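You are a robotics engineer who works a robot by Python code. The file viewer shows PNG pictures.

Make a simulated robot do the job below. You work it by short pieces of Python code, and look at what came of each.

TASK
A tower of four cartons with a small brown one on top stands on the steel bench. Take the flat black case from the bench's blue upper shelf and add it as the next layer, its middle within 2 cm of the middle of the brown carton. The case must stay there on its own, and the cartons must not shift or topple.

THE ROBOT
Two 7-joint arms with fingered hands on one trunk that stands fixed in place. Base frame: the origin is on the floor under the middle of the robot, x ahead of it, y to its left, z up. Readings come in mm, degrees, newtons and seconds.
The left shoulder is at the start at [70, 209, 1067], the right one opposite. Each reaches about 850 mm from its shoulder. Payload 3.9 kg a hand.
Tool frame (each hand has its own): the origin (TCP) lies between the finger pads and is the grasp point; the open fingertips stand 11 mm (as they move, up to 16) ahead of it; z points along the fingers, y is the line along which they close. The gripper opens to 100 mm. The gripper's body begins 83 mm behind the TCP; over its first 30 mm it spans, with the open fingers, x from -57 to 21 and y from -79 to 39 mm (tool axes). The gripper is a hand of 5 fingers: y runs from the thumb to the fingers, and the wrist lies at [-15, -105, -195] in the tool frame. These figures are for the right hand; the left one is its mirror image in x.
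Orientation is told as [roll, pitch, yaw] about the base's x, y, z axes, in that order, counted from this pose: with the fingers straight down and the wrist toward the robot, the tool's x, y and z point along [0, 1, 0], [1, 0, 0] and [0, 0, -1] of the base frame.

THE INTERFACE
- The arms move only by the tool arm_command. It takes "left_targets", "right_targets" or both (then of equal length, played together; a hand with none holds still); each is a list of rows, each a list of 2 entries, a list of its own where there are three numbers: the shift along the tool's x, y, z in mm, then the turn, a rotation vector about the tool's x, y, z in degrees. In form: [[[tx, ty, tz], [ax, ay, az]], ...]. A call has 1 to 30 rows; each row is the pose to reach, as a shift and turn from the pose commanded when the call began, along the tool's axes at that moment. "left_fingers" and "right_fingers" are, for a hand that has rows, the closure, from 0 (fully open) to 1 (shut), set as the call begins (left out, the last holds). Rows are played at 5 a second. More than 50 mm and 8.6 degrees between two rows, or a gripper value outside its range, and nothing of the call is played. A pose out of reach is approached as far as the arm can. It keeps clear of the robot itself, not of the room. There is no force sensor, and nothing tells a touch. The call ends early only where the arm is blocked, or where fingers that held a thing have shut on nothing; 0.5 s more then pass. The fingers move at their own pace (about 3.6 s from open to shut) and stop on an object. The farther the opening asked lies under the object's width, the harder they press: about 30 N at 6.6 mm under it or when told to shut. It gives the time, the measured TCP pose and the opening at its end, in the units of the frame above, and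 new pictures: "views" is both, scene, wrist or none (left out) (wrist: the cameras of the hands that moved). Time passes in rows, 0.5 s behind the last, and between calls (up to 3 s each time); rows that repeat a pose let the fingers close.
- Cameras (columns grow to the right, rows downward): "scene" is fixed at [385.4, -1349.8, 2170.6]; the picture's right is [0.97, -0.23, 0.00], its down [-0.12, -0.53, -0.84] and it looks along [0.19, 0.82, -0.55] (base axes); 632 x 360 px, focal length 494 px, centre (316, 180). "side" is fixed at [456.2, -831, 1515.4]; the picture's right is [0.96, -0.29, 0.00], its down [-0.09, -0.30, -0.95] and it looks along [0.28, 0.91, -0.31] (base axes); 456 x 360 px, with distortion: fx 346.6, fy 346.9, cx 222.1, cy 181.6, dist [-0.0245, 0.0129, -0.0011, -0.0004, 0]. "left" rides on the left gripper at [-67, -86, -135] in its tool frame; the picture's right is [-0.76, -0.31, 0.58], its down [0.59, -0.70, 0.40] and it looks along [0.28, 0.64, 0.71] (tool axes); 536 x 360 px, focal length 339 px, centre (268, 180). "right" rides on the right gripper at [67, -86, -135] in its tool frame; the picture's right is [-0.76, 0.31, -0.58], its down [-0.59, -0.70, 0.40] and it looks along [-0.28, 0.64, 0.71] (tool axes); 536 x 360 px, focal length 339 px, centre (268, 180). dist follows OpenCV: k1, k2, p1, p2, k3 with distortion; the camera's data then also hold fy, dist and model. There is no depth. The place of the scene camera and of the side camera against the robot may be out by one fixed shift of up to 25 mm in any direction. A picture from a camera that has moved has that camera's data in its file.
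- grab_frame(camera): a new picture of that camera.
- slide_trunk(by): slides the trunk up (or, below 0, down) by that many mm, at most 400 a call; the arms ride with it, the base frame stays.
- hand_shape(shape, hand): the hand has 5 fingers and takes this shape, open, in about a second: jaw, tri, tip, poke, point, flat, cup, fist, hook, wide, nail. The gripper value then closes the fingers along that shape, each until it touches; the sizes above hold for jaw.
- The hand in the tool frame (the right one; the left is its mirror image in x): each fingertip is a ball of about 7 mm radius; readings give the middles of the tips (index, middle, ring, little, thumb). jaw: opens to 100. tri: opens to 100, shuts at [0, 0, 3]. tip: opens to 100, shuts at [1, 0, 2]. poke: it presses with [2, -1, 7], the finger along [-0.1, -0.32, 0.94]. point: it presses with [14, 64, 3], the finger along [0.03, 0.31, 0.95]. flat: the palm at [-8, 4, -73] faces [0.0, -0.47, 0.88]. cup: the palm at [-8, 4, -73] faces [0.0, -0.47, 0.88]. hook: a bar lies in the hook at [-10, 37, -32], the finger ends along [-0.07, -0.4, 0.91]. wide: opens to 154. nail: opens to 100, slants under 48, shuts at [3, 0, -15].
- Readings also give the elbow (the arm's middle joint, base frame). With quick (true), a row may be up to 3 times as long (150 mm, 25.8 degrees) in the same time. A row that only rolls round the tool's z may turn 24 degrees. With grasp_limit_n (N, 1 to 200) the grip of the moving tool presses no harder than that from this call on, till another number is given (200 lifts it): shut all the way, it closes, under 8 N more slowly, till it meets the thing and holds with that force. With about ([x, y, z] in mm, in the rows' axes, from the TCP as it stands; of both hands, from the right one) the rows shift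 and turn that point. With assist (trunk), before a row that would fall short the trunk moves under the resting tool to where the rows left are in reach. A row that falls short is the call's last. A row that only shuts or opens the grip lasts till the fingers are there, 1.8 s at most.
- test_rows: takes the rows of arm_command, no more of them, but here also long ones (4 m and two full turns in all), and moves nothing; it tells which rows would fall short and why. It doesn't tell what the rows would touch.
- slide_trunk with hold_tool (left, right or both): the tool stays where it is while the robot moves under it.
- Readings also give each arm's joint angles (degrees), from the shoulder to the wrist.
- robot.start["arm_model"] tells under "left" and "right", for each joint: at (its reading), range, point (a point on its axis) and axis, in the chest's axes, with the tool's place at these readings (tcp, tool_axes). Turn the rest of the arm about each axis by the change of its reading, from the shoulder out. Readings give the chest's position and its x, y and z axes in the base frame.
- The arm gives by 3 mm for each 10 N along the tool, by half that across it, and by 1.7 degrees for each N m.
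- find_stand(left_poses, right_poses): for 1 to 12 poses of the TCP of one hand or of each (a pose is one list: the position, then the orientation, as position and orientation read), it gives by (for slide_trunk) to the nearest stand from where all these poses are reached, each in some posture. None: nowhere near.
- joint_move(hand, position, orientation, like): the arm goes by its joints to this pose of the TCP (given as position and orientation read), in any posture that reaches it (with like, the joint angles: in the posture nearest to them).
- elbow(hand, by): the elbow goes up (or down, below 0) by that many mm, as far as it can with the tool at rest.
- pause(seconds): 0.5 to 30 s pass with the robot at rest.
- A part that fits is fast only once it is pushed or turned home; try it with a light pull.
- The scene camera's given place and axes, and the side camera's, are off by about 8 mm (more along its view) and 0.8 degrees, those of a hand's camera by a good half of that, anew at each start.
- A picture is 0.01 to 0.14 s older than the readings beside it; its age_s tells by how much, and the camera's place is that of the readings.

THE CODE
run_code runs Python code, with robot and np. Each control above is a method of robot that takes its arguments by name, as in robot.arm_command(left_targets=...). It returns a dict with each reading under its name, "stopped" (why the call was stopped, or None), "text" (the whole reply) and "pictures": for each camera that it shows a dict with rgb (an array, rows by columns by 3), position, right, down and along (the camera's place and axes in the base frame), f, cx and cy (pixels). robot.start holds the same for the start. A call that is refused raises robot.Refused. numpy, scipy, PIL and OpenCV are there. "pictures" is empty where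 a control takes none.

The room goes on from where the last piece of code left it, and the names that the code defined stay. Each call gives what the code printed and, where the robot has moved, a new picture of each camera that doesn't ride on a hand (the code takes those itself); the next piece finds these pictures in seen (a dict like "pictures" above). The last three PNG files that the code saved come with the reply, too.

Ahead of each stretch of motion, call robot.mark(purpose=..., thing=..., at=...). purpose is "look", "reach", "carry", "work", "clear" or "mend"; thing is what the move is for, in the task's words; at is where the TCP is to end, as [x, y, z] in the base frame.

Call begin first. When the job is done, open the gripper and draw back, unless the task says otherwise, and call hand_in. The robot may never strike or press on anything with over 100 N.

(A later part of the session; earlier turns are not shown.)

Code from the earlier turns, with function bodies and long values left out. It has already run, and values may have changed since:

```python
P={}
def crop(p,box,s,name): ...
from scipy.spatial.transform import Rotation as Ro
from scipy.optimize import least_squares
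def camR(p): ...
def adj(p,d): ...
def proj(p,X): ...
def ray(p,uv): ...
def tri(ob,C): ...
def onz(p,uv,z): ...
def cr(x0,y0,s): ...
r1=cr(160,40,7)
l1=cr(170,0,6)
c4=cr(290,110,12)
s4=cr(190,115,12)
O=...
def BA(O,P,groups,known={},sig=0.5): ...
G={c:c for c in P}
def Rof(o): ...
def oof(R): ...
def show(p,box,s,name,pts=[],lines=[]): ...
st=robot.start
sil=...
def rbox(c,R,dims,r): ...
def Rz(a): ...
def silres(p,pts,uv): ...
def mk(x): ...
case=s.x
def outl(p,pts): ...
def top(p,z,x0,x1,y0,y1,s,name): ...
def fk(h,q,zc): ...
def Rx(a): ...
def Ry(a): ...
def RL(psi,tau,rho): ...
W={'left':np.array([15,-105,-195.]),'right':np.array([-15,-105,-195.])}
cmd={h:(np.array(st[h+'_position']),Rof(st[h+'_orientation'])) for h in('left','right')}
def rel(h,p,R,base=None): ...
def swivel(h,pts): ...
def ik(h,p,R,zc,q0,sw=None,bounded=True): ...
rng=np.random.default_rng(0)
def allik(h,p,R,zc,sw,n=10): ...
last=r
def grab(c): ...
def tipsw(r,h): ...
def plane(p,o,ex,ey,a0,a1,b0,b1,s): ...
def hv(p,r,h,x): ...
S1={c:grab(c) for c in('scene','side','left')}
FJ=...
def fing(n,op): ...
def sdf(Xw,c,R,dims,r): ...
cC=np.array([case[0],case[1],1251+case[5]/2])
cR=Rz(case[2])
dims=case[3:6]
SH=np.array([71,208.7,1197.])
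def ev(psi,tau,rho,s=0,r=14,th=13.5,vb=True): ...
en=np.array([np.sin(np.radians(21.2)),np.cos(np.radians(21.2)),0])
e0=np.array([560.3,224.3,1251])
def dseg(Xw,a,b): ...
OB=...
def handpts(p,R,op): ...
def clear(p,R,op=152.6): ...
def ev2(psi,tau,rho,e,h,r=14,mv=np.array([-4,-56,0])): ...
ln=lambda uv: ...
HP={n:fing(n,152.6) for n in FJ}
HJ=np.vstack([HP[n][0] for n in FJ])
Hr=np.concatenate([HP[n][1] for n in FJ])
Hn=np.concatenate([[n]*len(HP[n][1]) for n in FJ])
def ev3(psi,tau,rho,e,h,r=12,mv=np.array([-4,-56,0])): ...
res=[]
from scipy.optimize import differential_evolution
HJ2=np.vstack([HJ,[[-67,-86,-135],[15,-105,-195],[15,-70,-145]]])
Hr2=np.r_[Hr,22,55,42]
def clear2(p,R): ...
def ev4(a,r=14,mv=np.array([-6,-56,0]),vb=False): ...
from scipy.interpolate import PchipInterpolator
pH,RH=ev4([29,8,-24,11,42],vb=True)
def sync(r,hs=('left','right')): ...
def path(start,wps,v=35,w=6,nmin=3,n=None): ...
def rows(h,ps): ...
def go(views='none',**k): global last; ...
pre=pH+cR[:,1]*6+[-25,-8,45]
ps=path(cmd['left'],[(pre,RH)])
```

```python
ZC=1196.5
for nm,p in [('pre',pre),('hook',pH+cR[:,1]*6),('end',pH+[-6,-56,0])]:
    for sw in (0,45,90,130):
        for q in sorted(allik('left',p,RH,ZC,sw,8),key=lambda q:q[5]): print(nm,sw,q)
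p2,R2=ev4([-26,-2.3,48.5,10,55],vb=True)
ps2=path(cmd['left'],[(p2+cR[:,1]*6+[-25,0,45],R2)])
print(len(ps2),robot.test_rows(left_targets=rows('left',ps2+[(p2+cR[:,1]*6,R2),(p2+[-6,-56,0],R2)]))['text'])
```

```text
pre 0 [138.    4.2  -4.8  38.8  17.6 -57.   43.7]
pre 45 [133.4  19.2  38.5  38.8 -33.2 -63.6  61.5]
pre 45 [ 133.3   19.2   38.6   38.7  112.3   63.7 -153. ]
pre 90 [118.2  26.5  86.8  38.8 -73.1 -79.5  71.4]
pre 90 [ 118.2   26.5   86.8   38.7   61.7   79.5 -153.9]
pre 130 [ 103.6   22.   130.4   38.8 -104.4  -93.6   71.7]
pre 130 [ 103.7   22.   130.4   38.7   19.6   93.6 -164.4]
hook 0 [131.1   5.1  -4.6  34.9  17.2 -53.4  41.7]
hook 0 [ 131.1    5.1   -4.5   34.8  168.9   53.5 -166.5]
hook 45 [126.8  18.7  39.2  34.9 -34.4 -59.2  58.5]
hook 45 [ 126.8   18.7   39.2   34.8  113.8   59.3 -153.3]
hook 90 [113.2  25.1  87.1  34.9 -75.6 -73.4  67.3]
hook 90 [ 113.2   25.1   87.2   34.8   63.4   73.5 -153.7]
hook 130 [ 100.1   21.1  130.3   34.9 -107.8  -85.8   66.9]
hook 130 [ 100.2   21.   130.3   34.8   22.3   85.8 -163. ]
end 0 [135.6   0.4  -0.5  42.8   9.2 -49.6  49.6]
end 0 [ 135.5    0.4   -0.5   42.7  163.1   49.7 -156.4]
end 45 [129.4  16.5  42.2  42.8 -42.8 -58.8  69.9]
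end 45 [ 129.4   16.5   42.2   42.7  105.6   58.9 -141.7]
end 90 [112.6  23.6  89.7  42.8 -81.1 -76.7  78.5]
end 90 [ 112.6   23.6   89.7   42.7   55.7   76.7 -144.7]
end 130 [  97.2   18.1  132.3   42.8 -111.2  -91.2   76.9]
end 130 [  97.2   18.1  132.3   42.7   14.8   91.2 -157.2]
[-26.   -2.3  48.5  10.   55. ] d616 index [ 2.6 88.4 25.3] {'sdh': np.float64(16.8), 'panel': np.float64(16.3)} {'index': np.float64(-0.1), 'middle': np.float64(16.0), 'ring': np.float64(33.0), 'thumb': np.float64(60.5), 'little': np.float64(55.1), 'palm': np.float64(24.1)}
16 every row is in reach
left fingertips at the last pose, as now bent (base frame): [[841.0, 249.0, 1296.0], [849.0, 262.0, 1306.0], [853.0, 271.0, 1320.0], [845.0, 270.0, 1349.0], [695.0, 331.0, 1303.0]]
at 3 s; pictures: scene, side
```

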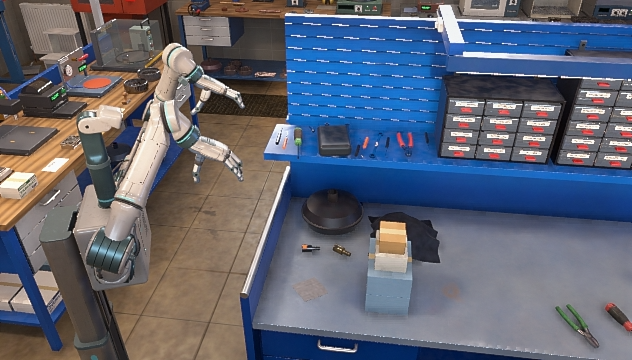

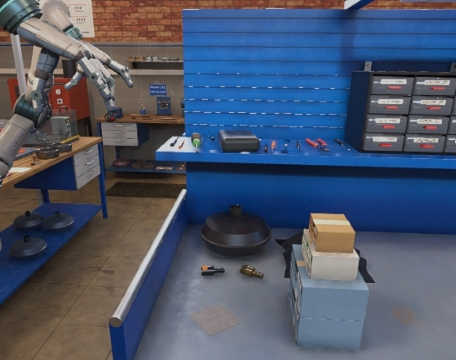

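```python
def simj(h,qa,qb,n=11):
    for t in np.linspace(0,1,n):
        q=np.array(qa)*(1-t)+np.array(qb)*t; p,R,pts=fk(h,q,ZC)
        if h=='left': cl=clear2(p,R)
        else: cl=clear2(p,R@np.diag([-1,1,1]))
        k=min(cl,key=cl.get); print(round(t,1),p,'z',np.round(R[:,2],2).tolist(),'wrist',pts[5],k,round(cl[k]),'panel',round(cl['panel']))
for tgt,sw in[(pre,50),(np.array([640,240,1390.]),50)]:
    qL,e=ik('left',tgt,RH,ZC,np.array([130,20,45,40,-40,-65,62.]),sw); print(qL,e); simj('left',last['left_joint angles'],qL)
qR,e=ik('right',np.array([690,40,1274.]),RL(45,90,0),ZC,np.array([95,5,70,60,-90,56,0.]),60); print(qR,e); simj('right',last['right_joint angles'],qR)
```

```text
[132.1  20.6  43.6  38.8 -38.1 -65.1  63.1] 6.279307328780014e-13
0.0 [ 414.3  211.6 1437.8] z [0.0, -0.0, -1.0] wrist [ 308.9  226.8 1632.7] shelf 196 panel 218
0.1 [ 506.7  273.9 1463.8] z [0.24, 0.39, -0.89] wrist [ 358.4  221.9 1620.6] panel 155 panel 155
0.2 [ 574.4  329.5 1513.3] z [0.37, 0.74, -0.56] wrist [ 404.5  219.3 1604.3] panel 111 panel 111
0.3 [ 619.4  358.3 1578.1] z [0.38, 0.92, -0.06] wrist [ 446.5  219.2 1585.1] panel 89 panel 89
0.4 [ 650.4  347.  1640.8] z [0.34, 0.81, 0.47] wrist [ 484.   221.6 1564.2] panel 86 panel 86
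0.5 [ 678.2  296.5 1678.3] z [0.31, 0.42, 0.85] wrist [ 516.6  226.4 1543. ] panel 110 panel 110
0.6 [ 709.8  224.7 1670.7] z [0.34, -0.13, 0.93] wrist [ 544.4  233.4 1522.8] panel 124 panel 124
0.7 [ 744.9  161.2 1611.1] z [0.42, -0.63, 0.65] wrist [ 567.3  241.8 1504.9] panel 148 panel 148
0.8 [ 774.6  136.4 1511.5] z [0.5, -0.86, 0.11] wrist [ 585.7  251.1 1490. ] panel 139 panel 139
0.9 [ 785.9  167.5 1401.2] z [0.48, -0.73, -0.49] wrist [ 599.8  260.3 1479.1] panel 101 panel 101
1.0 [ 767.2  249.2 1317. ] z [0.31, -0.29, -0.9] wrist [ 610.   268.4 1472.6] panel 34 panel 34
[161.   31.1  35.4  71.4 -38.3 -69.9  76.1] 6.771021321873442e-13
0.0 [ 414.3  211.6 1437.8] z [0.0, -0.0, -1.0] wrist [ 308.9  226.8 1632.7] shelf 196 panel 218
0.1 [ 491.6  270.4 1477. ] z [0.29, 0.41, -0.87] wrist [ 334.6  214.5 1623.8] panel 167 panel 167
0.2 [ 540.3  314.9 1547.2] z [0.44, 0.76, -0.48] wrist [ 359.   205.4 1613.6] panel 143 panel 143
0.3 [ 562.6  325.4 1631.4] z [0.45, 0.89, 0.06] wrist [ 381.9  199.6 1602.7] panel 132 panel 132
0.4 [ 568.2  293.  1705.1] z [0.35, 0.72, 0.59] wrist [ 403.1  197.4 1591.5] panel 154 panel 154
0.5 [ 571.2  225.5 1743.3] z [0.25, 0.28, 0.93] wrist [ 422.5  198.8 1580.6] panel 186 panel 186
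0.6 [ 582.9  146.6 1730.2] z [0.2, -0.28, 0.94] wrist [ 439.9  204.1 1570.4] panel 201 panel 201
0.7 [ 606.6   88.7 1665.4] z [0.25, -0.75, 0.61] wrist [ 454.8  212.9 1561.4] panel 226 panel 226
0.8 [ 634.8   80.2 1566.4] z [0.35, -0.94, 0.06] wrist [ 467.2  225.3 1554. ] panel 210 panel 210
0.9 [ 651.7  134.1 1463.6] z [0.4, -0.76, -0.52] wrist [ 476.6  240.8 1548.7] sdh 161 panel 181
1.0 [ 640.  240. 1390.] z [0.31, -0.29, -0.9] wrist [ 482.8  259.3 1545.6] panel 88 panel 88
[111.3  27.9  55.6  84.5 -84.6  67.8 -20.5] 2.745842186592278e-13
0.0 [ 386.8 -192.3 1438. ] z [0.0, 0.0, -1.0] wrist [ 281.4 -207.4 1632.8] sds 420 panel 630
0.1 [ 435.2 -143.9 1416.7] z [-0.0, 0.14, -0.99] wrist [ 332.3 -196.4 1606.3] sds 348 panel 573
0.2 [ 487.  -100.1 1399.2] z [0.04, 0.26, -0.96] wrist [ 379.7 -185.6 1573.8] sds 287 panel 510
0.3 [ 539.1  -62.  1383.8] z [0.11, 0.37, -0.92] wrist [ 422.9 -175.  1535.6] sds 239 panel 454
0.4 [ 588.1  -30.1 1369.5] z [0.21, 0.46, -0.86] wrist [ 461.2 -164.7 1492.4] sds 208 panel 409
0.5 [ 630.7   -4.1 1355.7] z [0.32, 0.54, -0.78] wrist [ 494.  -154.6 1444.9] sds 190 panel 374
0.6 [ 664.3   16.6 1341.9] z [0.44, 0.61, -0.66] wrist [ 520.9 -144.8 1393.7] sds 160 panel 349
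0.7 [ 686.9   31.9 1327.5] z [0.54, 0.66, -0.53] wrist [ 541.4 -135.3 1339.7] sds 129 panel 337
0.8 [ 698.1   41.6 1311.9] z [0.62, 0.7, -0.36] wrist [ 555.3 -126.1 1283.7] sds 111 panel 335
0.9 [ 698.5   44.7 1294.5] z [0.67, 0.72, -0.18] wrist [ 562.5 -117.1 1226.4] sds 105 panel 345
1.0 [ 690.   40. 1274.] z [0.71, 0.71, 0.0] wrist [ 562.8 -108.5 1168.8] sds 110 panel 360
at 3 s; pictures: none, as the robot has not moved
```

```python
SHUT={'index':[[-12,30,-74],[-9,17,-31.5],[-6,7,2]],'middle':[[9,34,-79],[10,28,-30],[11,7,4]],'ring':[[28,28,-80],[28,27,-30],[27,8,0]],'little':[[46,22,-82],[45,18,-45],[43,9,-12]],'thumb':[[-6,-28,-85],[-4,-30,-49],[-1,-19,-12],[0,-8,3]],'palm':FJ['palm'][0]}
def fing(n,op):
    a,b,rr=FJ[n]
    if op>=100: t=(op-100)/52.6; k_=10
    else: t=(100-op)/100; b=SHUT[n]; k_=16
    J=np.array(a,float)*(1-t)+np.array(b)*t
    if n!='palm': J[-1,2]+=k_*t*(1-t)
    s=np.linspace(0,len(J)-1,8*(len(J)-1)+1); k=np.arange(len(J))
    return np.c_[[np.interp(s,k,J[:,i]) for i in range(3)]].T,np.interp(s,k,rr)
HJo={op:np.vstack([fing(n,op)[0] for n in FJ]+[[[-67,-86,-135],[15,-105,-195],[15,-70,-145]]]) for op in range(0,154)}
def clear3(p,R,op):
    Xw=p+HJo[op]@R.T; rr=Hr2; e=(Xw-e0)@en; o={k:(dseg(Xw,a,b)-r-rr).min() for k,(a,b,r) in OB.items()}
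    o['panel']=(232-e-rr).min(); o['shelf']=(np.hypot(np.maximum(Xw[:,2]-1251,0),np.maximum(-e,0))-rr).min(); return o
def ev5(a,r=14,mv=np.array([-6,-56,0]),vb=False,cz=19):
    psi,tau,rho,e,h,op=a; op=int(op)
    R=RL(psi,tau,rho); J=HJo[op][:-3]; tip=J[16]; t=cC+cR@[e,dims[1]/2,0]; t[2]=1251+h; pb=t-R@tip; JW=J@R.T
    lo,hi=-10,40
    for _ in range(9):
        g=(lo+hi)/2; d=sdf(pb+cR[:,1]*g+JW,cC,cR,dims,r)-Hr
        if d.min()<0: lo=g
        else: hi=g
    p=pb+cR[:,1]*g; i=d.argmin(); c=(p+JW[i]-cC)@cR
    p0=p+cR[:,1]*6; dd=np.linalg.norm(p0+R@W['left']-SH)
    cl=[clear3(q,R,op) for q in(p0,p+mv/2,p+mv)]; cl={k:min(c[k] for c in cl) for k in cl[0]}; cl['thumb']=d[Hn=='thumb'].min(); cl['palm']=d[Hn=='palm'].min()
    pen=max(0,dd-616)+3*max(0,c[2]-cz)+max(0,2-c[0])+max(0,c[0]-25)
    if vb: print(np.round(a,1),f'd{dd:.0f}',Hn[i],c,{k:round(float(v),1) for k,v in cl.items() if v<20},{n:round(float(d[Hn==n].min()),1) for n in FJ}); return p,R
    return -min(cl.values())+2*pen
for b in [[(-25,20),(0,35),(5,45),(0,25),(25,45),(0,120)],[(0,40),(0,35),(-15,45),(0,25),(25,45),(50,152)],[(-5,15),(0,35),(5,25),(0,25),(25,45),(50,120)]]:
    s=differential_evolution(ev5,b,maxiter=50,popsize=12,seed=1,polish=False); p_,R_=ev5(s.x,vb=True); ev5(s.x,r=3,vb=True)
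    print([ik('left',p_,R_,ZC,np.array([115,25,85,35,60,75,170.]),sw,False)[0] for sw in(60,100)])
```

```text
[-0.6 21.8 19.1  2.1 41.7 63.4] d616 index [ 2.1 93.3 19. ] {'t1': 5.4, 't2': 13.5, 'panel': 4.5, 'shelf': 4.8, 'thumb': 5.4} {'index': 0.1, 'middle': 16.4, 'ring': 32.6, 'thumb': 5.4, 'little': 48.1, 'palm': 50.3}
[-0.6 21.8 19.1  2.1 41.7 63.4] d617 index [-1.  94.  26.4] {'t1': 0.9, 't2': 12.7, 'panel': -0.5, 'shelf': 4.8, 'thumb': 3.9} {'index': 0.1, 'middle': 17.5, 'ring': 33.9, 'thumb': 3.9, 'little': 48.1, 'palm': 50.3}
[array([121.8,  20.5,  55.7,  34. ,  79.1,  56.2, 178.5]), array([108.8,  23.2,  98.6,  34. ,  38.6,  68.6, 171.4])]
[ 20.3  19.8 -10.7   2.1  41.7  72.6] d615 index [ 2.1 93.3 19. ] {'t2': 2.2, 'panel': 1.8, 'shelf': 1.3, 'thumb': 2.0} {'index': 0.1, 'middle': 12.9, 'ring': 28.3, 'thumb': 2.0, 'little': 42.2, 'palm': 55.4}
[ 20.3  19.8 -10.7   2.1  41.7  72.6] d616 index [ 0.1 95.5 23. ] {'t2': 3.3, 'panel': -1.1, 'shelf': 1.3, 'thumb': 1.5} {'index': 0.0, 'middle': 15.6, 'ring': 30.8, 'thumb': 1.5, 'little': 42.9, 'palm': 54.6}
[array([122.9,  23.2,  54. ,  34.9,  90.7,  56. , 198.7]), array([109.3,  26.3,  97.7,  35. ,  48.5,  69.1, 193.8])]
[-0.3 21.7 19.7  2.  41.7 64. ] d616 index [ 2.  93.1 19. ] {'t1': 5.9, 't2': 13.6, 'panel': 5.2, 'shelf': 5.0, 'thumb': 5.3} {'index': -0.1, 'middle': 16.2, 'ring': 32.4, 'thumb': 5.3, 'little': 47.8, 'palm': 50.1}
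[-0.3 21.7 19.7  2.  41.7 64. ] d617 index [-1.  93.9 26.4] {'t1': 1.2, 't2': 12.7, 'panel': -0.0, 'shelf': 5.0, 'thumb': 3.9} {'index': -0.0, 'middle': 17.4, 'ring': 33.7, 'thumb': 3.9, 'little': 47.9, 'palm': 50.1}
[array([121.7,  20.2,  55.9,  34. ,  77.9,  56.7, 179. ]), array([108.7,  22.9,  98.8,  34. ,  37.4,  69.1, 171.7])]
at 3 s; pictures: none, as the robot has not moved
```

```python
def ev6(a,r=14,mv=np.array([-4,-56,0]),vb=False,xmin=3):
    psi,tau,rho,e,h,op=a; op=int(op)
    R=RL(psi,tau,rho); J=HJo[op][:-3]; tip=J[16]; t=cC+cR@[e,dims[1]/2,0]; t[2]=1251+h; pb=t-R@tip; JW=J@R.T
    lo,hi=-10,50
    for _ in range(9):
        g=(lo+hi)/2; d=sdf(pb+cR[:,1]*g+JW,cC,cR,dims,r)-Hr
        if d.min()<0: lo=g
        else: hi=g
    p=pb+cR[:,1]*g; i=d.argmin(); c=(p+JW[i]-cC)@cR
    el=np.degrees(np.arctan2(max(0,c[2]-dims[2]/2+r),c[1]-dims[1]/2+r))
    p0=p+cR[:,1]*5; dd=np.linalg.norm(p0+R@W['left']-SH)
    cl=[clear3(q,R,op) for q in(p0,p+mv/2,p+mv)]; cl={k:min(c[k] for c in cl) for k in cl[0]}; cl['thumb']=d[Hn=='thumb'].min(); cl['palm']=d[Hn=='palm'].min()
    pen=max(0,dd-619)+max(0,xmin-c[0])+max(0,c[0]-25)
    if vb: print(np.round(a,1),f'd{dd:.0f} el{el:.0f}',Hn[i],16-i,c,{k:round(float(v),1) for k,v in cl.items() if v<20},{n:round(float(d[Hn==n].min()),1) for n in FJ}); return p,R
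    return -min(cl.values())+2*pen
for h in(35,39):
  for b in [[(-35,20),(-8,20),(10,60),(0,25),(h,h+.01),(120,152.9)],[(-35,20),(-8,20),(10,38),(0,25),(h,h+.01),(120,152.9)],[(-35,5),(0,25),(25,50),(0,25),(h,h+.01),(60,120)]]:
    s=differential_evolution(ev6,b,maxiter=40,popsize=10,seed=1,polish=False); p_,R_=ev6(s.x,vb=True)
    print('    ',[ik('left',p_,R_,ZC,np.array([115,25,85,35,60,75,170.]),sw,False)[0] for sw in(90,)])
```

```text
[-28.9   8.6  42.2  18.   35.  120.3] d619 el45 index 5 [ 3.3 89.9 24.9] {'sdh': 7.2, 't1': 9.1, 'panel': 2.8, 'shelf': 7.1, 'palm': 20.0} {'index': -0.0, 'middle': 16.9, 'ring': 34.6, 'thumb': 37.4, 'little': 52.4, 'palm': 20.0}
     [array([111.9,  25.9,  86.2,  31.1,  62.7,  60.3, 131.7])]
[-26.6   9.8  38.   14.4  35.  120.1] d619 el39 index 4 [ 2.9 91.3 23. ] {'sdh': 2.6, 't1': 11.3, 'panel': 1.6, 'shelf': 3.7} {'index': -0.1, 'middle': 16.9, 'ring': 34.5, 'thumb': 39.9, 'little': 52.4, 'palm': 22.7}
     [array([112.3,  26.2,  86. ,  31.2,  64. ,  62.1, 134.3])]
[-33.5  12.6  47.   14.7  35.   62.9] d618 el48 index 5 [ 3.4 89.1 25.6] {'sdh': 13.7, 't1': 13.9, 't2': 14.3, 'panel': 4.2, 'shelf': 13.0} {'index': -0.0, 'middle': 17.3, 'ring': 34.8, 'thumb': 20.1, 'little': 51.2, 'palm': 25.4}
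     [array([110.8,  25.9,  86.7,  32.4,  64.6,  51.7, 132.9])]
[-27.2   3.5  48.5  15.5  39.  120.9] d619 el48 index 4 [ 4.7 88.9 25.6] {'sdh': 7.7, 'panel': 7.7} {'index': -0.0, 'middle': 16.6, 'ring': 34.3, 'thumb': 40.2, 'little': 52.1, 'palm': 21.5}
     [array([112.2,  23.2,  87.3,  31.2,  51.7,  64.8, 131.6])]
[-30.7  10.9  37.9  13.6  39.  120.2] d619 el44 index 3 [ 4.4 90.  24.3] {'sdh': 5.2, 't1': 9.7, 'panel': 5.1, 'shelf': 5.3} {'index': -0.1, 'middle': 16.2, 'ring': 33.4, 'thumb': 43.5, 'little': 52.3, 'palm': 26.0}
     [array([112.7,  27.6,  85.4,  31.6,  70.4,  59.9, 129.4])]
[-32.9  10.9  45.4   9.8  39.   68.8] d618 el45 index 3 [ 3.  89.8 24.5] {'t1': 10.1, 'panel': 9.8, 'shelf': 17.8} {'index': -0.1, 'middle': 16.6, 'ring': 33.9, 'thumb': 26.0, 'little': 50.5, 'palm': 30.8}
     [array([111.9,  25.3,  86.6,  31.8,  64.6,  55.6, 131. ])]
at 3 s; pictures: none, as the robot has not moved
```

```python
for rmax in(30,35,40):
    s=differential_evolution(ev6,[(-35,0),(0,25),(25,rmax),(0,25),(40,40.01),(50,100)],maxiter=40,popsize=10,seed=2,polish=False); p_,R_=ev6(s.x,vb=True); ev6(s.x,vb=True,r=3)
    print('    ',[ik('left',p_,R_,ZC,np.array([115,25,85,35,60,75,170.]),sw,False)[0] for sw in(90,)])
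ex=np.array([en[1],-en[0],0])
lines=[[e0+en*d+ex*t for t in(0,500)] for d in(0,232)]+[[e0+en*232+ex*50+[0,0,z] for z in(0,200)]]
show(S1['left'],(0,0,400,300),3,'a.png',lines=lines)
show(S1['scene'],(255,60,435,180),6,'b.png',lines=lines)
```

```text
[-12.8  14.6  30.    7.2  40.   93.4] d619 el41 index 2 [ 3.  90.7 23.3] {'sdh': 11.9, 't1': 5.7, 't2': 19.9, 'panel': 5.4, 'shelf': 5.3} {'index': -0.0, 'middle': 17.3, 'ring': 34.7, 'thumb': 30.7, 'little': 51.1, 'palm': 38.8}
[-12.8  14.6  30.    7.2  40.   93.4] d621 el35 index 3 [ 1.  94.2 26.2] {'sdh': 11.8, 't1': 4.3, 't2': 19.3, 'panel': -0.3, 'shelf': 5.3} {'index': -0.0, 'middle': 18.0, 'ring': 35.4, 'thumb': 27.8, 'little': 51.1, 'palm': 38.8}
     [array([112.7,  22.6,  87.4,  30.9,  53.1,  66.9, 154. ])]
[-15.3  17.9  34.8   5.9  40.   53.9] d619 el43 index 2 [ 3. 90. 24.] {'t1': 7.3, 't2': 19.7, 'panel': 7.1, 'shelf': 12.8, 'thumb': 7.1} {'index': -0.1, 'middle': 17.4, 'ring': 34.3, 'thumb': 7.1, 'little': 50.1, 'palm': 41.8}
[-15.3  17.9  34.8   5.9  40.   53.9] d621 el41 index 3 [ 1.6 93.5 27.3] {'t1': 7.9, 't2': 18.6, 'panel': 0.8, 'shelf': 12.8, 'thumb': 3.8} {'index': 0.0, 'middle': 18.1, 'ring': 35.1, 'thumb': 3.8, 'little': 50.4, 'palm': 41.8}
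     [array([111.5,  21.7,  87.9,  30.9,  50.3,  61. , 156.5])]
[-18.3  15.6  39.9   5.8  40.   53.8] d618 el42 index 2 [ 3.  90.4 23.5] {'t1': 9.5, 'panel': 9.1, 'shelf': 15.9, 'thumb': 9.2} {'index': -0.0, 'middle': 17.5, 'ring': 34.5, 'thumb': 9.2, 'little': 50.4, 'palm': 38.0}
[-18.3  15.6  39.9   5.8  40.   53.8] d620 el37 index 3 [ 1.6 93.9 26.6] {'t1': 10.8, 't2': 18.0, 'panel': 2.7, 'shelf': 15.9, 'thumb': 5.5} {'index': -0.1, 'middle': 17.9, 'ring': 35.0, 'thumb': 5.5, 'little': 50.6, 'palm': 38.0}
     [array([111.3,  21.5,  88.1,  31.2,  48.1,  61.1, 152.6])]
at 3 s; pictures: a.png, b.png
```

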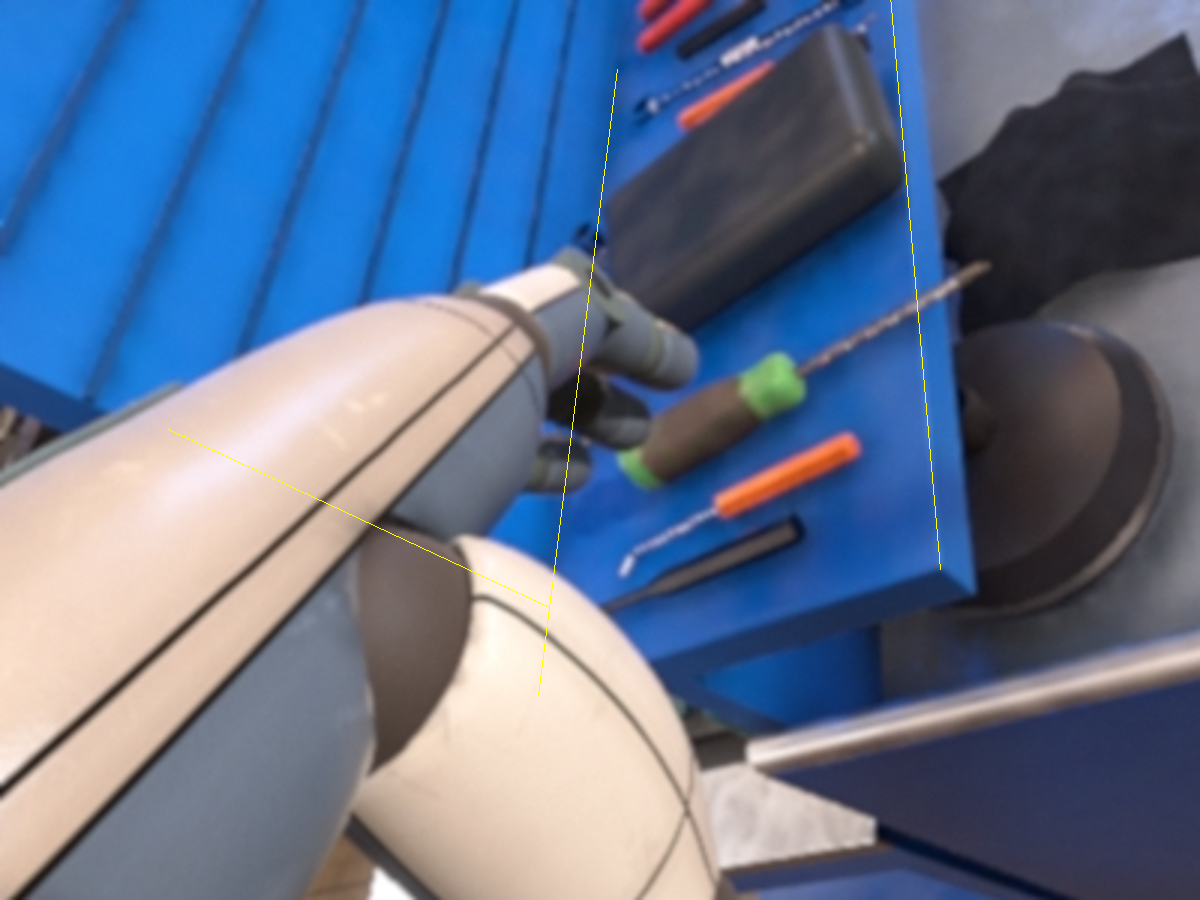

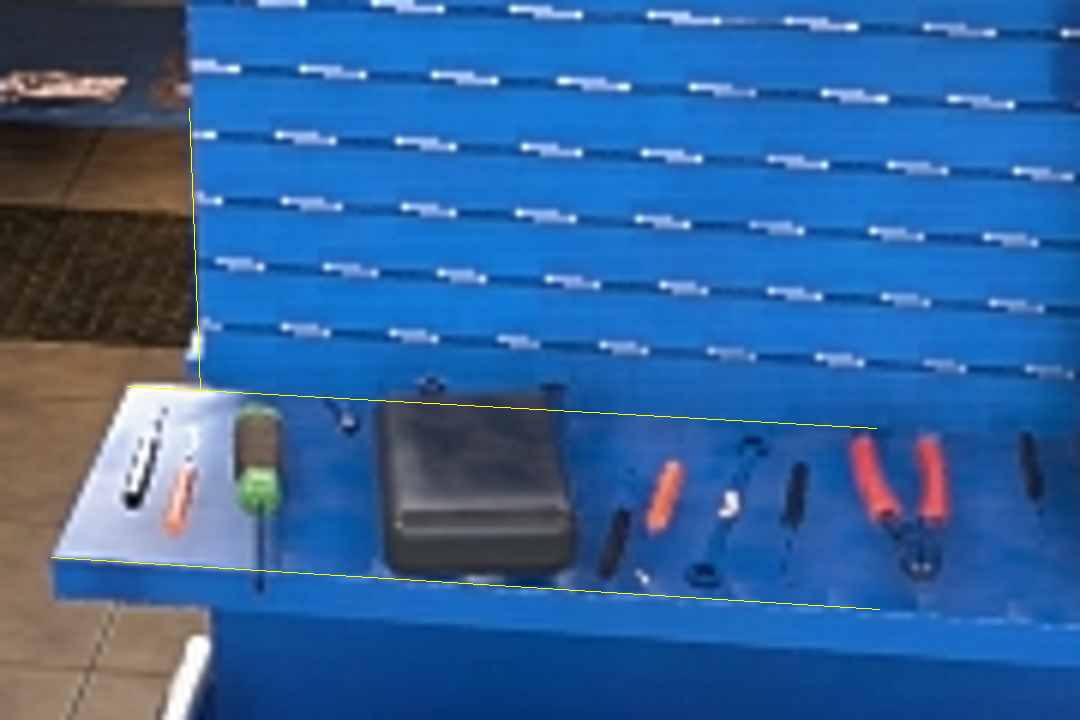

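```python
pH,RH=ev6([-19,15.5,40,7,40,57],vb=True); print(pH)
pre=pH+[-25,0,42]
ps=path(cmd['left'],[(pre+[-130,-30,45],RL(-14,12,30)),(pre,RH)])
print(min(min(clear3(p,R,op).values()) for p,R in ps for op in(57,100,152)))
t=robot.test_rows(left_targets=rows('left',ps+[(pH+cR[:,1]*5+[-3,0,12],RH),(pH+cR[:,1]*5,RH),(pH+[-4,-56,0],RH)]))['text']; print(len(ps),t)
if t.startswith('every'):
    robot.mark(purpose='reach',thing='flat black case',at=[float(x) for x in pH])
    go(left=ps,left_fingers=0.63); print(last['left_fingertips'])
    S2={c:grab(c) for c in('scene','side','left')}
    show(S2['left'],(0,0,536,360),2,'a.png',tipsw(last,'left'),[outl(S2['left'],mk(case))])
    show(S2['scene'],(270,70,370,170),9,'b.png',tipsw(last,'left'))
    show(S2['side'],(170,70,290,170),8,'c.png',tipsw(last,'left'))
```

```text
[-19.   15.5  40.    7.   40.   57. ] d618 el52 index 3 [ 2.4 87.7 26.5] {'t1': 7.5, 'panel': 8.8, 'shelf': 14.9, 'thumb': 11.3} {'index': 0.0, 'middle': 17.6, 'ring': 34.7, 'thumb': 11.3, 'little': 50.6, 'palm': 37.3}
[ 818.1  322.3 1289. ]
22.777931218301063
16 every row is in reach
left fingertips at the last pose, as now bent (base frame): [[880.0, 227.0, 1322.0], [884.0, 242.0, 1329.0], [884.0, 255.0, 1341.0], [869.0, 260.0, 1367.0], [731.0, 288.0, 1276.0]]
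stopped None t 6.9 chest [1.4, 0.2, 1196.1]
left [793.6, 324.0, 1329.7] err [ 0.5  1.7 -1.3] [-0.3  0.1 -0.1] op 57.4 q [108.7, 24.6, 108.8, 37.7, 29.8, 72.5, 144.9] elbow [326.1, 301.7, 1291.5]
["left joints allow a turn about the tool's z of: [10.0, -20.0]"]
[[-6.0, 36.1, 4.4], [11.0, 36.1, 3.4], [27.6, 35.8, 1.1], [43.0, 36.6, -14.3], [-0.3, -37.7, 3.3]]
at 7 s; pictures: scene, side, a.png, b.png, c.png
```

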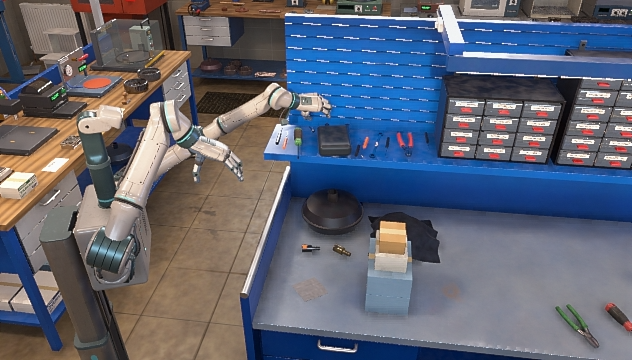

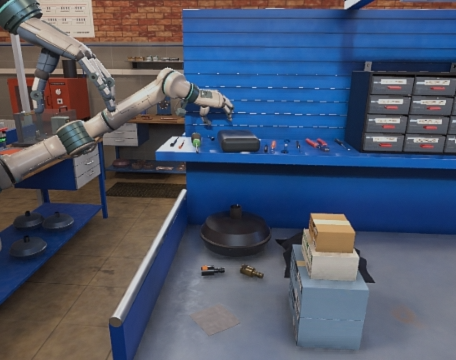

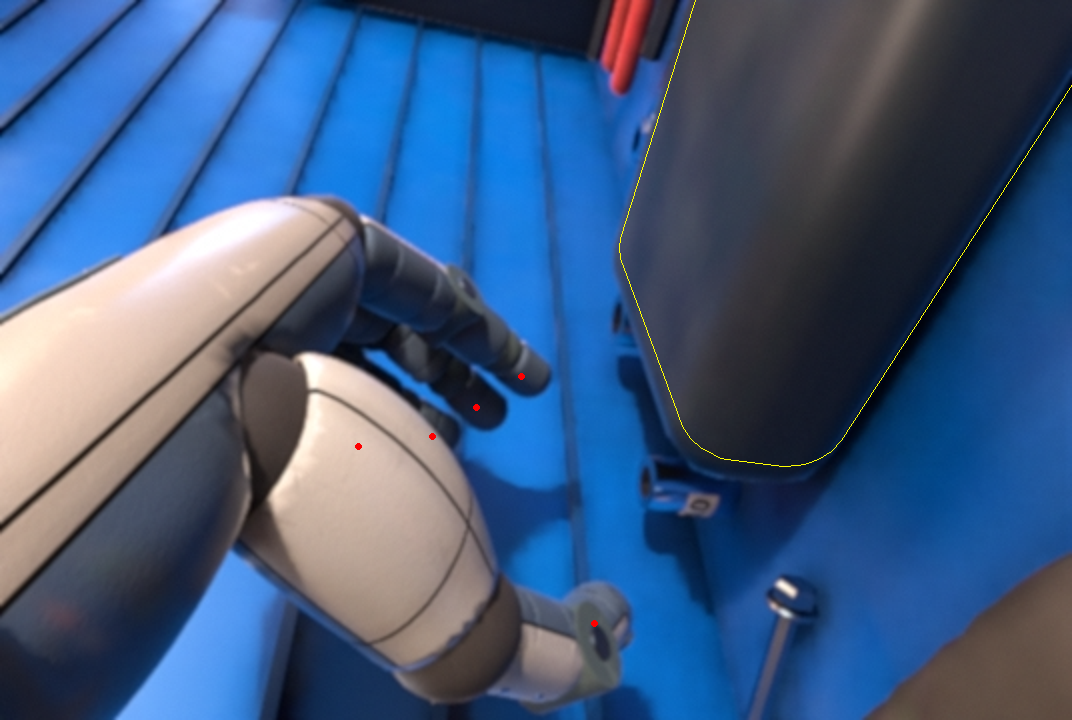

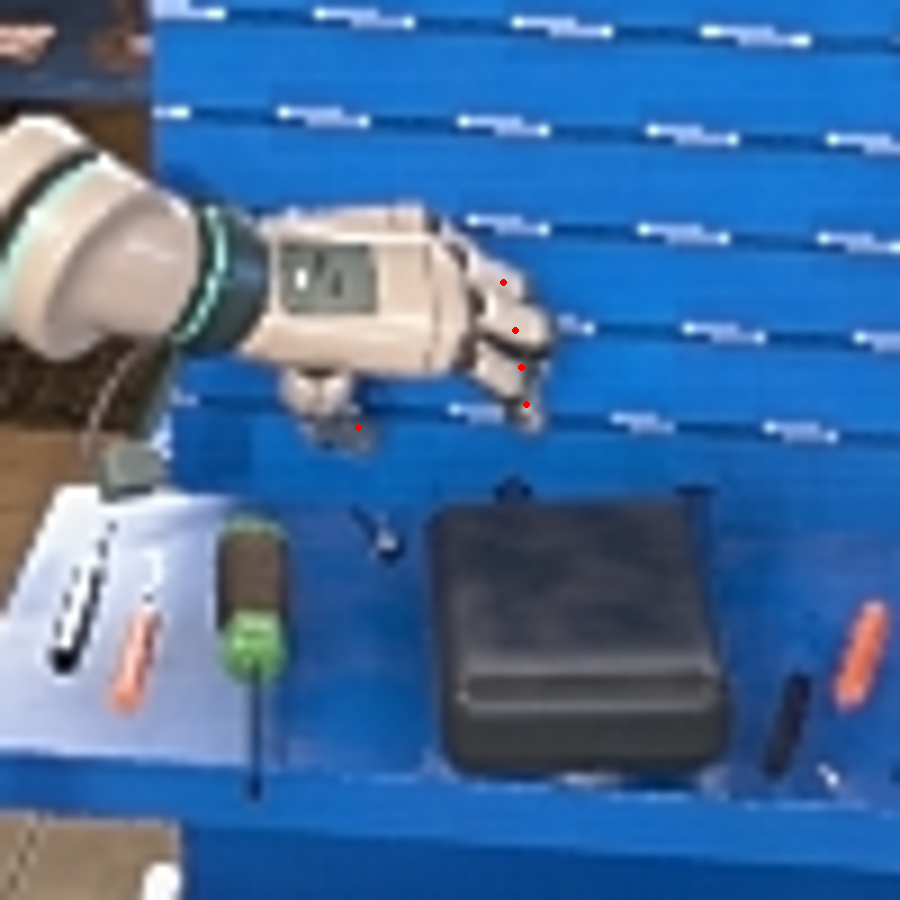

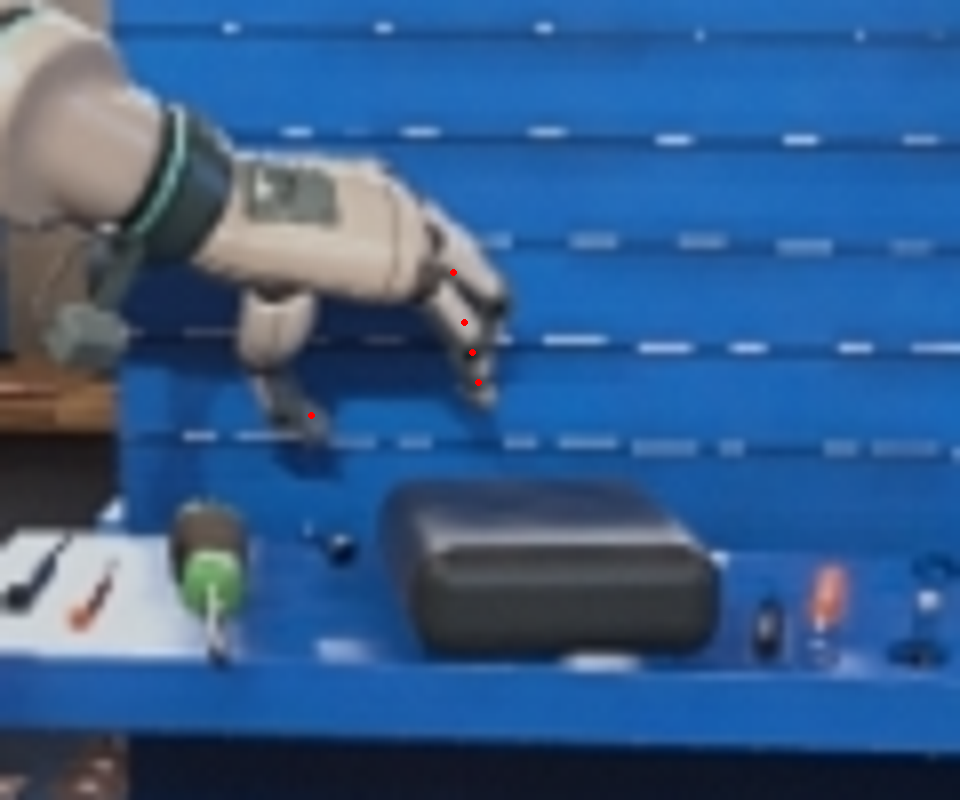

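```python
P['left2']=S2['left']['raw']; G['left2']='left'
s5=cr(170,70,8); c5=cr(270,70,9); h2=cr(0,0,2); s6=cr(10,20,8); c6=cr(170,70,8)
T2=tipsw(last,'left'); TL=tipsw(st,'left'); TR=tipsw(st,'right')
K={'i2':T2[0],'th2':T2[4],'m2':T2[1],'thR':TR[4],'thL':TL[4],'mR':TR[1],'iL':TL[0],'iR':TR[0]}
O.update({'i2':dict(side=s5(483,393),scene=c5(529,417),left2=h2(528,373)),'th2':dict(side=s5(314,424),scene=c5(360,436),left2=h2(600,614)),'m2':dict(left2=h2(483,406)),
'thR':dict(side=s6(230,705),scene=c6(215,881)),'thL':dict(side=s6(545,583),scene=c6(246,366)),'mR':dict(scene=c6(569,873),right=r1(1012,1028)),'iL':dict(left=l1(488,966)),'iR':dict(right=r1(882,910)),
't1':dict(scene=c4(275,245),side=s4(270,280),left2=h2(793,599)),'t2':dict(scene=c4(443,168),left2=h2(648,483)),'t3':dict(scene=c4(690,178),left=l1(145,468),left2=h2(619,318))})
C,X,D=BA(O,P,G,K)
zs=X['shT'][2]; print(zs)
sil['left2']=[h2(*a) for a in[(692,5),(655,120),(617,245),(618,272),(645,350),(675,435),(705,468),(790,478),(835,452),(950,275),(1068,95)]]
def mk(x): return rbox(np.array([x[0],x[1],x[7]+x[5]/2]),Rz(x[2]),x[3:6],x[6])
s=least_squares(lambda x:np.r_[np.concatenate([silres(C[c],mk(x),sil[c])*(0.4 if c=='left2' else 1) for c in sil]),(x[7]-zs)],np.r_[case,zs],diff_step=1e-4)
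print(s.x,s.fun); case=s.x
show(C['left2'],(270,0,536,360),3,'a.png',[],[outl(C['left2'],mk(case))])
```

```text
left [-1.57, 1.2, -7.33, -0.01, -0.13, -0.05]
right [-2.39, -2.55, 1.23, 0.09, 0.23, -0.07]
scene [1.01, -1.16, 1.99, 0.09, 0.14, 0.44]
side [-1.62, 2.93, -0.19, 0.21, 0.09, -0.45]
shift [ -3.3   2.6 -13.3]
bA [ 878.5 -158.1 1169.9] [0.3, 0.1, 0.6]
bB [ 954.1 -185.  1169.6] [0.2, 0.3, 0.2]
bC [ 917.  -277.1 1169.6] [0.0, 0.3, 0.5]
bD [ 843.6 -248.7 1169.2] [0.2, 0.2, 0.3]
bD_ [ 844.4 -249.1 1120.9] [0.4, 0.3, 0.1]
wA [ 874.2 -141.2 1120.7] [0.2, 0.6, 0.4]
wD [ 829.6 -259.5 1119.9] [0.4, 0.9, 0.5]
wC [ 920.6 -295.5 1120.4] [0.2, 0.1, 0.3]
wD_ [ 831.4 -260.2 1061.1] [0.5, 0.5, 0.2]
uA [ 866.5 -106.1 1060.3] [0.2, 0.2, 0.2, 0.3]
uD [ 799.8 -280.2 1060.2] [0.3, 0.2, 0.2]
uC [ 927.5 -329.3 1060.5] [0.2, 0.1, 0.2]
uA_ [ 869.9 -108.2  903.7] [0.2, 0.1]
cl1 [896.  -25.5 903.2] [0.1, 0.4, 0.5]
cl2 [1141.4 -125.6  902.7] [0.6, 0.4, 0.1, 0.1]
or [668.2  52.3 929.1] [0.2, 0.3, 0.2, 0.1]
p1 [671.5 -90.  904.2] [0.5, 0.3, 0.4, 0.3]
p2 [ 701.5 -173.   903.7] [0.1, 0.3, 0.2]
p3 [ 616.6 -194.9  903.7] [0.2, 0.1, 0.5]
p4 [ 587.2 -111.   903.4] [0.3, 0.2, 0.6]
shT [ 558.7  225.8 1255.1] [0.1, 0.3, 0.0]
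shB [ 558.5  224.1 1226.1] [0.1, 0.2, 0.4]
sdtip [ 669.9  139.1 1262.7] [0.3, 0.5, 0.2]
sdbase [ 689.7  237.1 1268.8] [0.4, 0.5, 0.7]
orend [ 635.1  230.2 1261.5] [0.0, 0.1, 0.1]
or2end [ 960.   233.8 1263.6] [0.2, 0.3, 0.2]
i2 [ 827.7  310.3 1332.4] [0.2, 0.4, 0.5]
th2 [ 760.6  337.4 1317. ] [0.4, 0.4, 0.7]
m2 [ 828.8  323.1 1343.6] [1.1]
thR [ 330.2 -192.  1434.6] [0.3, 0.9]
thL [ 357.2  211.7 1434.9] [0.9, 0.4]
mR [ 445.  -203.9 1434.2] [1.6, 0.2]
iL [ 470.3  206.4 1438.3] [1.0]
iR [ 443.3 -186.5 1436.8] [0.3]
t1 [ 770.5  338.  1263.1] [0.3, 0.1, 0.0]
t2 [ 828.9  345.9 1284.2] [0.7, 0.1]
t3 [ 904.7  316.7 1284. ] [0.3, 0.3, 0.1]
1255.0691549178016
[ 822.   218.   -11.3  117.1  174.5   44.2   14.  1255.4] [-0.2  0.2  0.1  0.9 -0.2  0.3 -1.1 -1.2 -1.7 -1.2 -0.4 -0.  -0.2 -0.  -0.1  0.1  0.1 -0.2 -0.   0.4 -0.1 -0.2 -0.3 -0.4  0.3 -0.  -0.1 -0.5 -0.4 -0.1  0.2
  0.1 -0.3  0.1 -0.1 -0.5 -0.5 -0.2 -0.3  0.2  0.3  0.3  0.8  0.7  0.2  0.5  1.   0.3]
at 7 s; pictures: a.png
```

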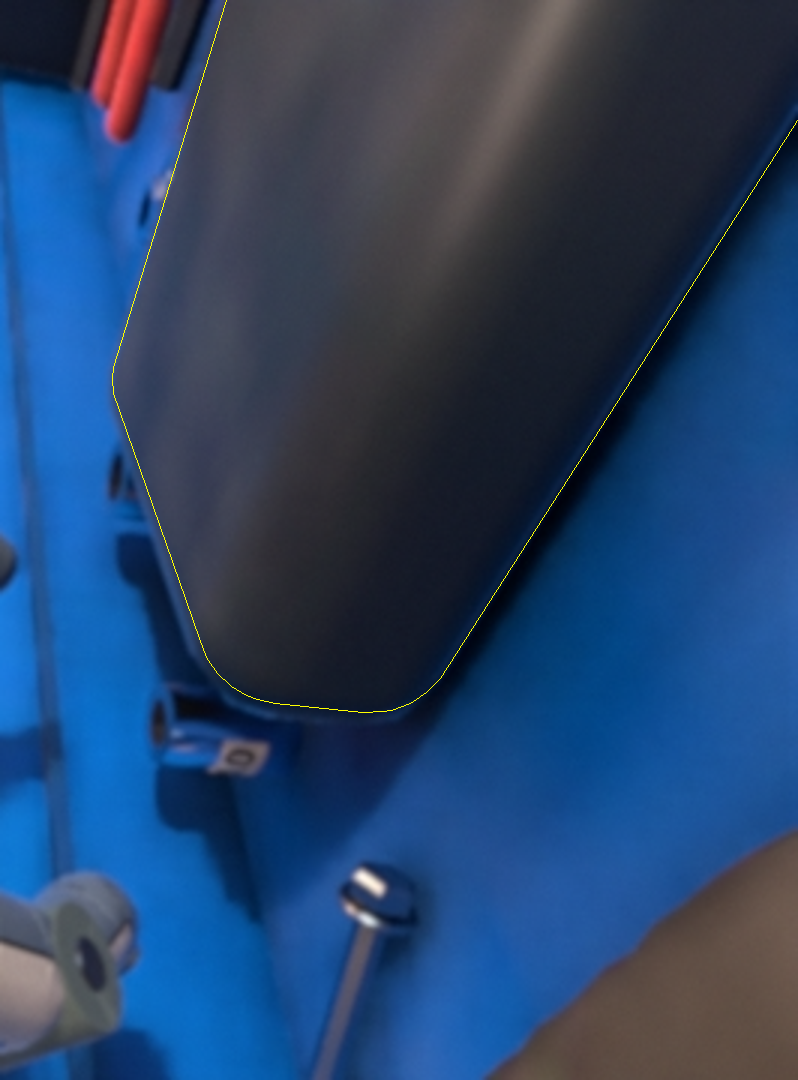

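```python
e0=np.array([558.7,225.8,1255]); cC=np.array([822.3,218.5,1276.5]); cR=Rz(-11.3); dims=np.array([117,176,45.])
bolt2=onz(C['left2'],h2(758,715),1259); print(bolt2)
OB={'sdh':((692,252,1269),(718,367,1269),15),'sds':((670,139,1263),(690,237,1269),3),'t1':((770.5,338,1263),(770.5,340,1263),7),'t1s':((770.5,338,1262),(768,378,1258),3.5),'t2':((829,346,1255),(829,346,1278),10),'t3':((905,317,1255),(905,317,1278),10),'or':((635,230,1261),(658,312,1261),6),'bsd':((878,119,1260),(910,192,1260),6)}
s=differential_evolution(ev6,[(-26,-12),(8,20),(36,44),(0,25),(41,41.01),(57,57.5)],maxiter=40,popsize=10,seed=2,polish=False); p_,R_=ev6(s.x,vb=True); ev6(s.x,vb=True,r=3); print(p_); a1=s.x
s=differential_evolution(ev6,[(-26,-12),(8,20),(36,44),(0,25),(41,41.01),(45,95)],maxiter=40,popsize=10,seed=2,polish=False); p_,R_=ev6(s.x,vb=True); ev6(s.x,vb=True,r=3); print(p_)
```

```text
[ 769.   379.6 1259. ]
[-25.5  12.4  43.9   8.3  41.   57.3] d618 el44 index 3 [ 3.2 90.1 24.2] {'t1': 12.2, 't1s': 15.9, 't2': 19.3, 'panel': 7.3, 'thumb': 15.8} {'index': -0.1, 'middle': 17.3, 'ring': 34.6, 'thumb': 15.8, 'little': 50.8, 'palm': 32.8}
[-25.5  12.4  43.9   8.3  41.   57.3] d620 el40 index 4 [ 1.5 94.  27.1] {'t1': 11.2, 't1s': 15.3, 't2': 15.7, 'panel': 0.4, 'thumb': 11.8} {'index': 0.0, 'middle': 17.7, 'ring': 35.2, 'thumb': 11.8, 'little': 51.3, 'palm': 32.8}
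[ 818.5  330.4 1292. ]
[-19.3  14.1  43.1   7.   41.   51.9] d618 el45 index 3 [ 3.  89.9 24.4] {'t1': 10.5, 't1s': 15.0, 't2': 17.5, 'panel': 7.5, 'shelf': 19.5, 'thumb': 8.4} {'index': -0.1, 'middle': 17.8, 'ring': 35.0, 'thumb': 8.4, 'little': 50.7, 'palm': 33.9}
[-19.3  14.1  43.1   7.   41.   51.9] d620 el42 index 4 [ 1.7 93.6 27.4] {'sdh': 18.8, 't1': 12.3, 't1s': 16.6, 't2': 14.5, 'panel': 0.6, 'shelf': 19.5, 'thumb': 4.4} {'index': -0.0, 'middle': 18.2, 'ring': 35.5, 'thumb': 4.4, 'little': 51.2, 'palm': 33.9}
[ 818.3  326.5 1291.8]
at 7 s; pictures: none, as the robot has not moved
```

```python
pH,RH=ev6([-22,14,42,8,41,57],vb=True); print(pH)
p0=pH+cR[:,1]*3.5
ps=path(cmd['left'],[(p0+[-4,0,15],RH),(p0,RH)],v=15)
push=path((p0,RH),[(pH+[-1,-25,0],RH)],v=8)
t=robot.test_rows(left_targets=rows('left',ps+push))['text']; print(t, min(min(clear3(p,R,57).values()) for p,R in ps+push))
if t.startswith('every'):
    go(left=ps)
    if last['stopped'] is None:
        robot.mark(purpose='work',thing='flat black case',at=[float(x) for x in pH+[-1,-56,0]])
        go(left=push); print(last['left_fingertips'])
    S3={c:grab(c) for c in('scene','side','left')}
    show(S3['left'],(0,0,536,360),2,'a.png',tipsw(last,'left'))
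    show(S3['scene'],(280,90,380,180),10,'b.png',tipsw(last,'left'),[outl(S3['scene'],mk(case))])
    show(S3['side'],(180,90,290,180),9,'c.png',tipsw(last,'left'),[outl(S3['side'],mk(case))])
```

```text
[-22  14  42   8  41  57] d617 el45 index 3 [ 3.2 89.9 24.5] {'t1': 8.5, 't1s': 12.6, 't2': 18.8, 'panel': 6.6, 'shelf': 17.9, 'thumb': 13.2} {'index': -0.0, 'middle': 17.6, 'ring': 34.9, 'thumb': 13.2, 'little': 50.9, 'palm': 34.2}
[ 817.3  328.6 1291. ]
every row is in reach
left fingertips at the last pose, as now bent (base frame): [[849.0, 290.0, 1293.0], [852.0, 303.0, 1304.0], [852.0, 313.0, 1316.0], [849.0, 316.0, 1338.0], [784.0, 320.0, 1279.0]] 6.793482956875881
stopped None t 8.3 chest [-0.5, 0.5, 1197.5]
left [817.9, 334.0, 1293.5] err [-0.1  2.   2.5] [-0.3 -0.1 -0.3] op 57.4 q [105.2, 22.3, 110.3, 31.4, 32.7, 64.7, 141.3] elbow [334.0, 293.6, 1279.7]
["left joints allow a turn about the tool's z of: [10.0, -20.0]"]
stopped None t 9.8 chest [-0.4, 0.8, 1197.4]
left [816.4, 307.6, 1293.2] err [0.1 4.  2.2] [-0.1 -0.4  0. ] op 56.5 q [105.2, 21.7, 108.5, 35.0, 30.3, 66.7, 145.4] elbow [335.1, 287.2, 1275.2]
["left joints allow a turn about the tool's z of: [10.0, -20.0]"]
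[[-6.4, 33.3, 3.1], [11.0, 36.1, 3.4], [27.6, 35.8, 1.1], [43.0, 36.6, -14.3], [-0.3, -37.7, 3.3]]
at 10 s; pictures: scene, side, a.png, b.png, c.png
```

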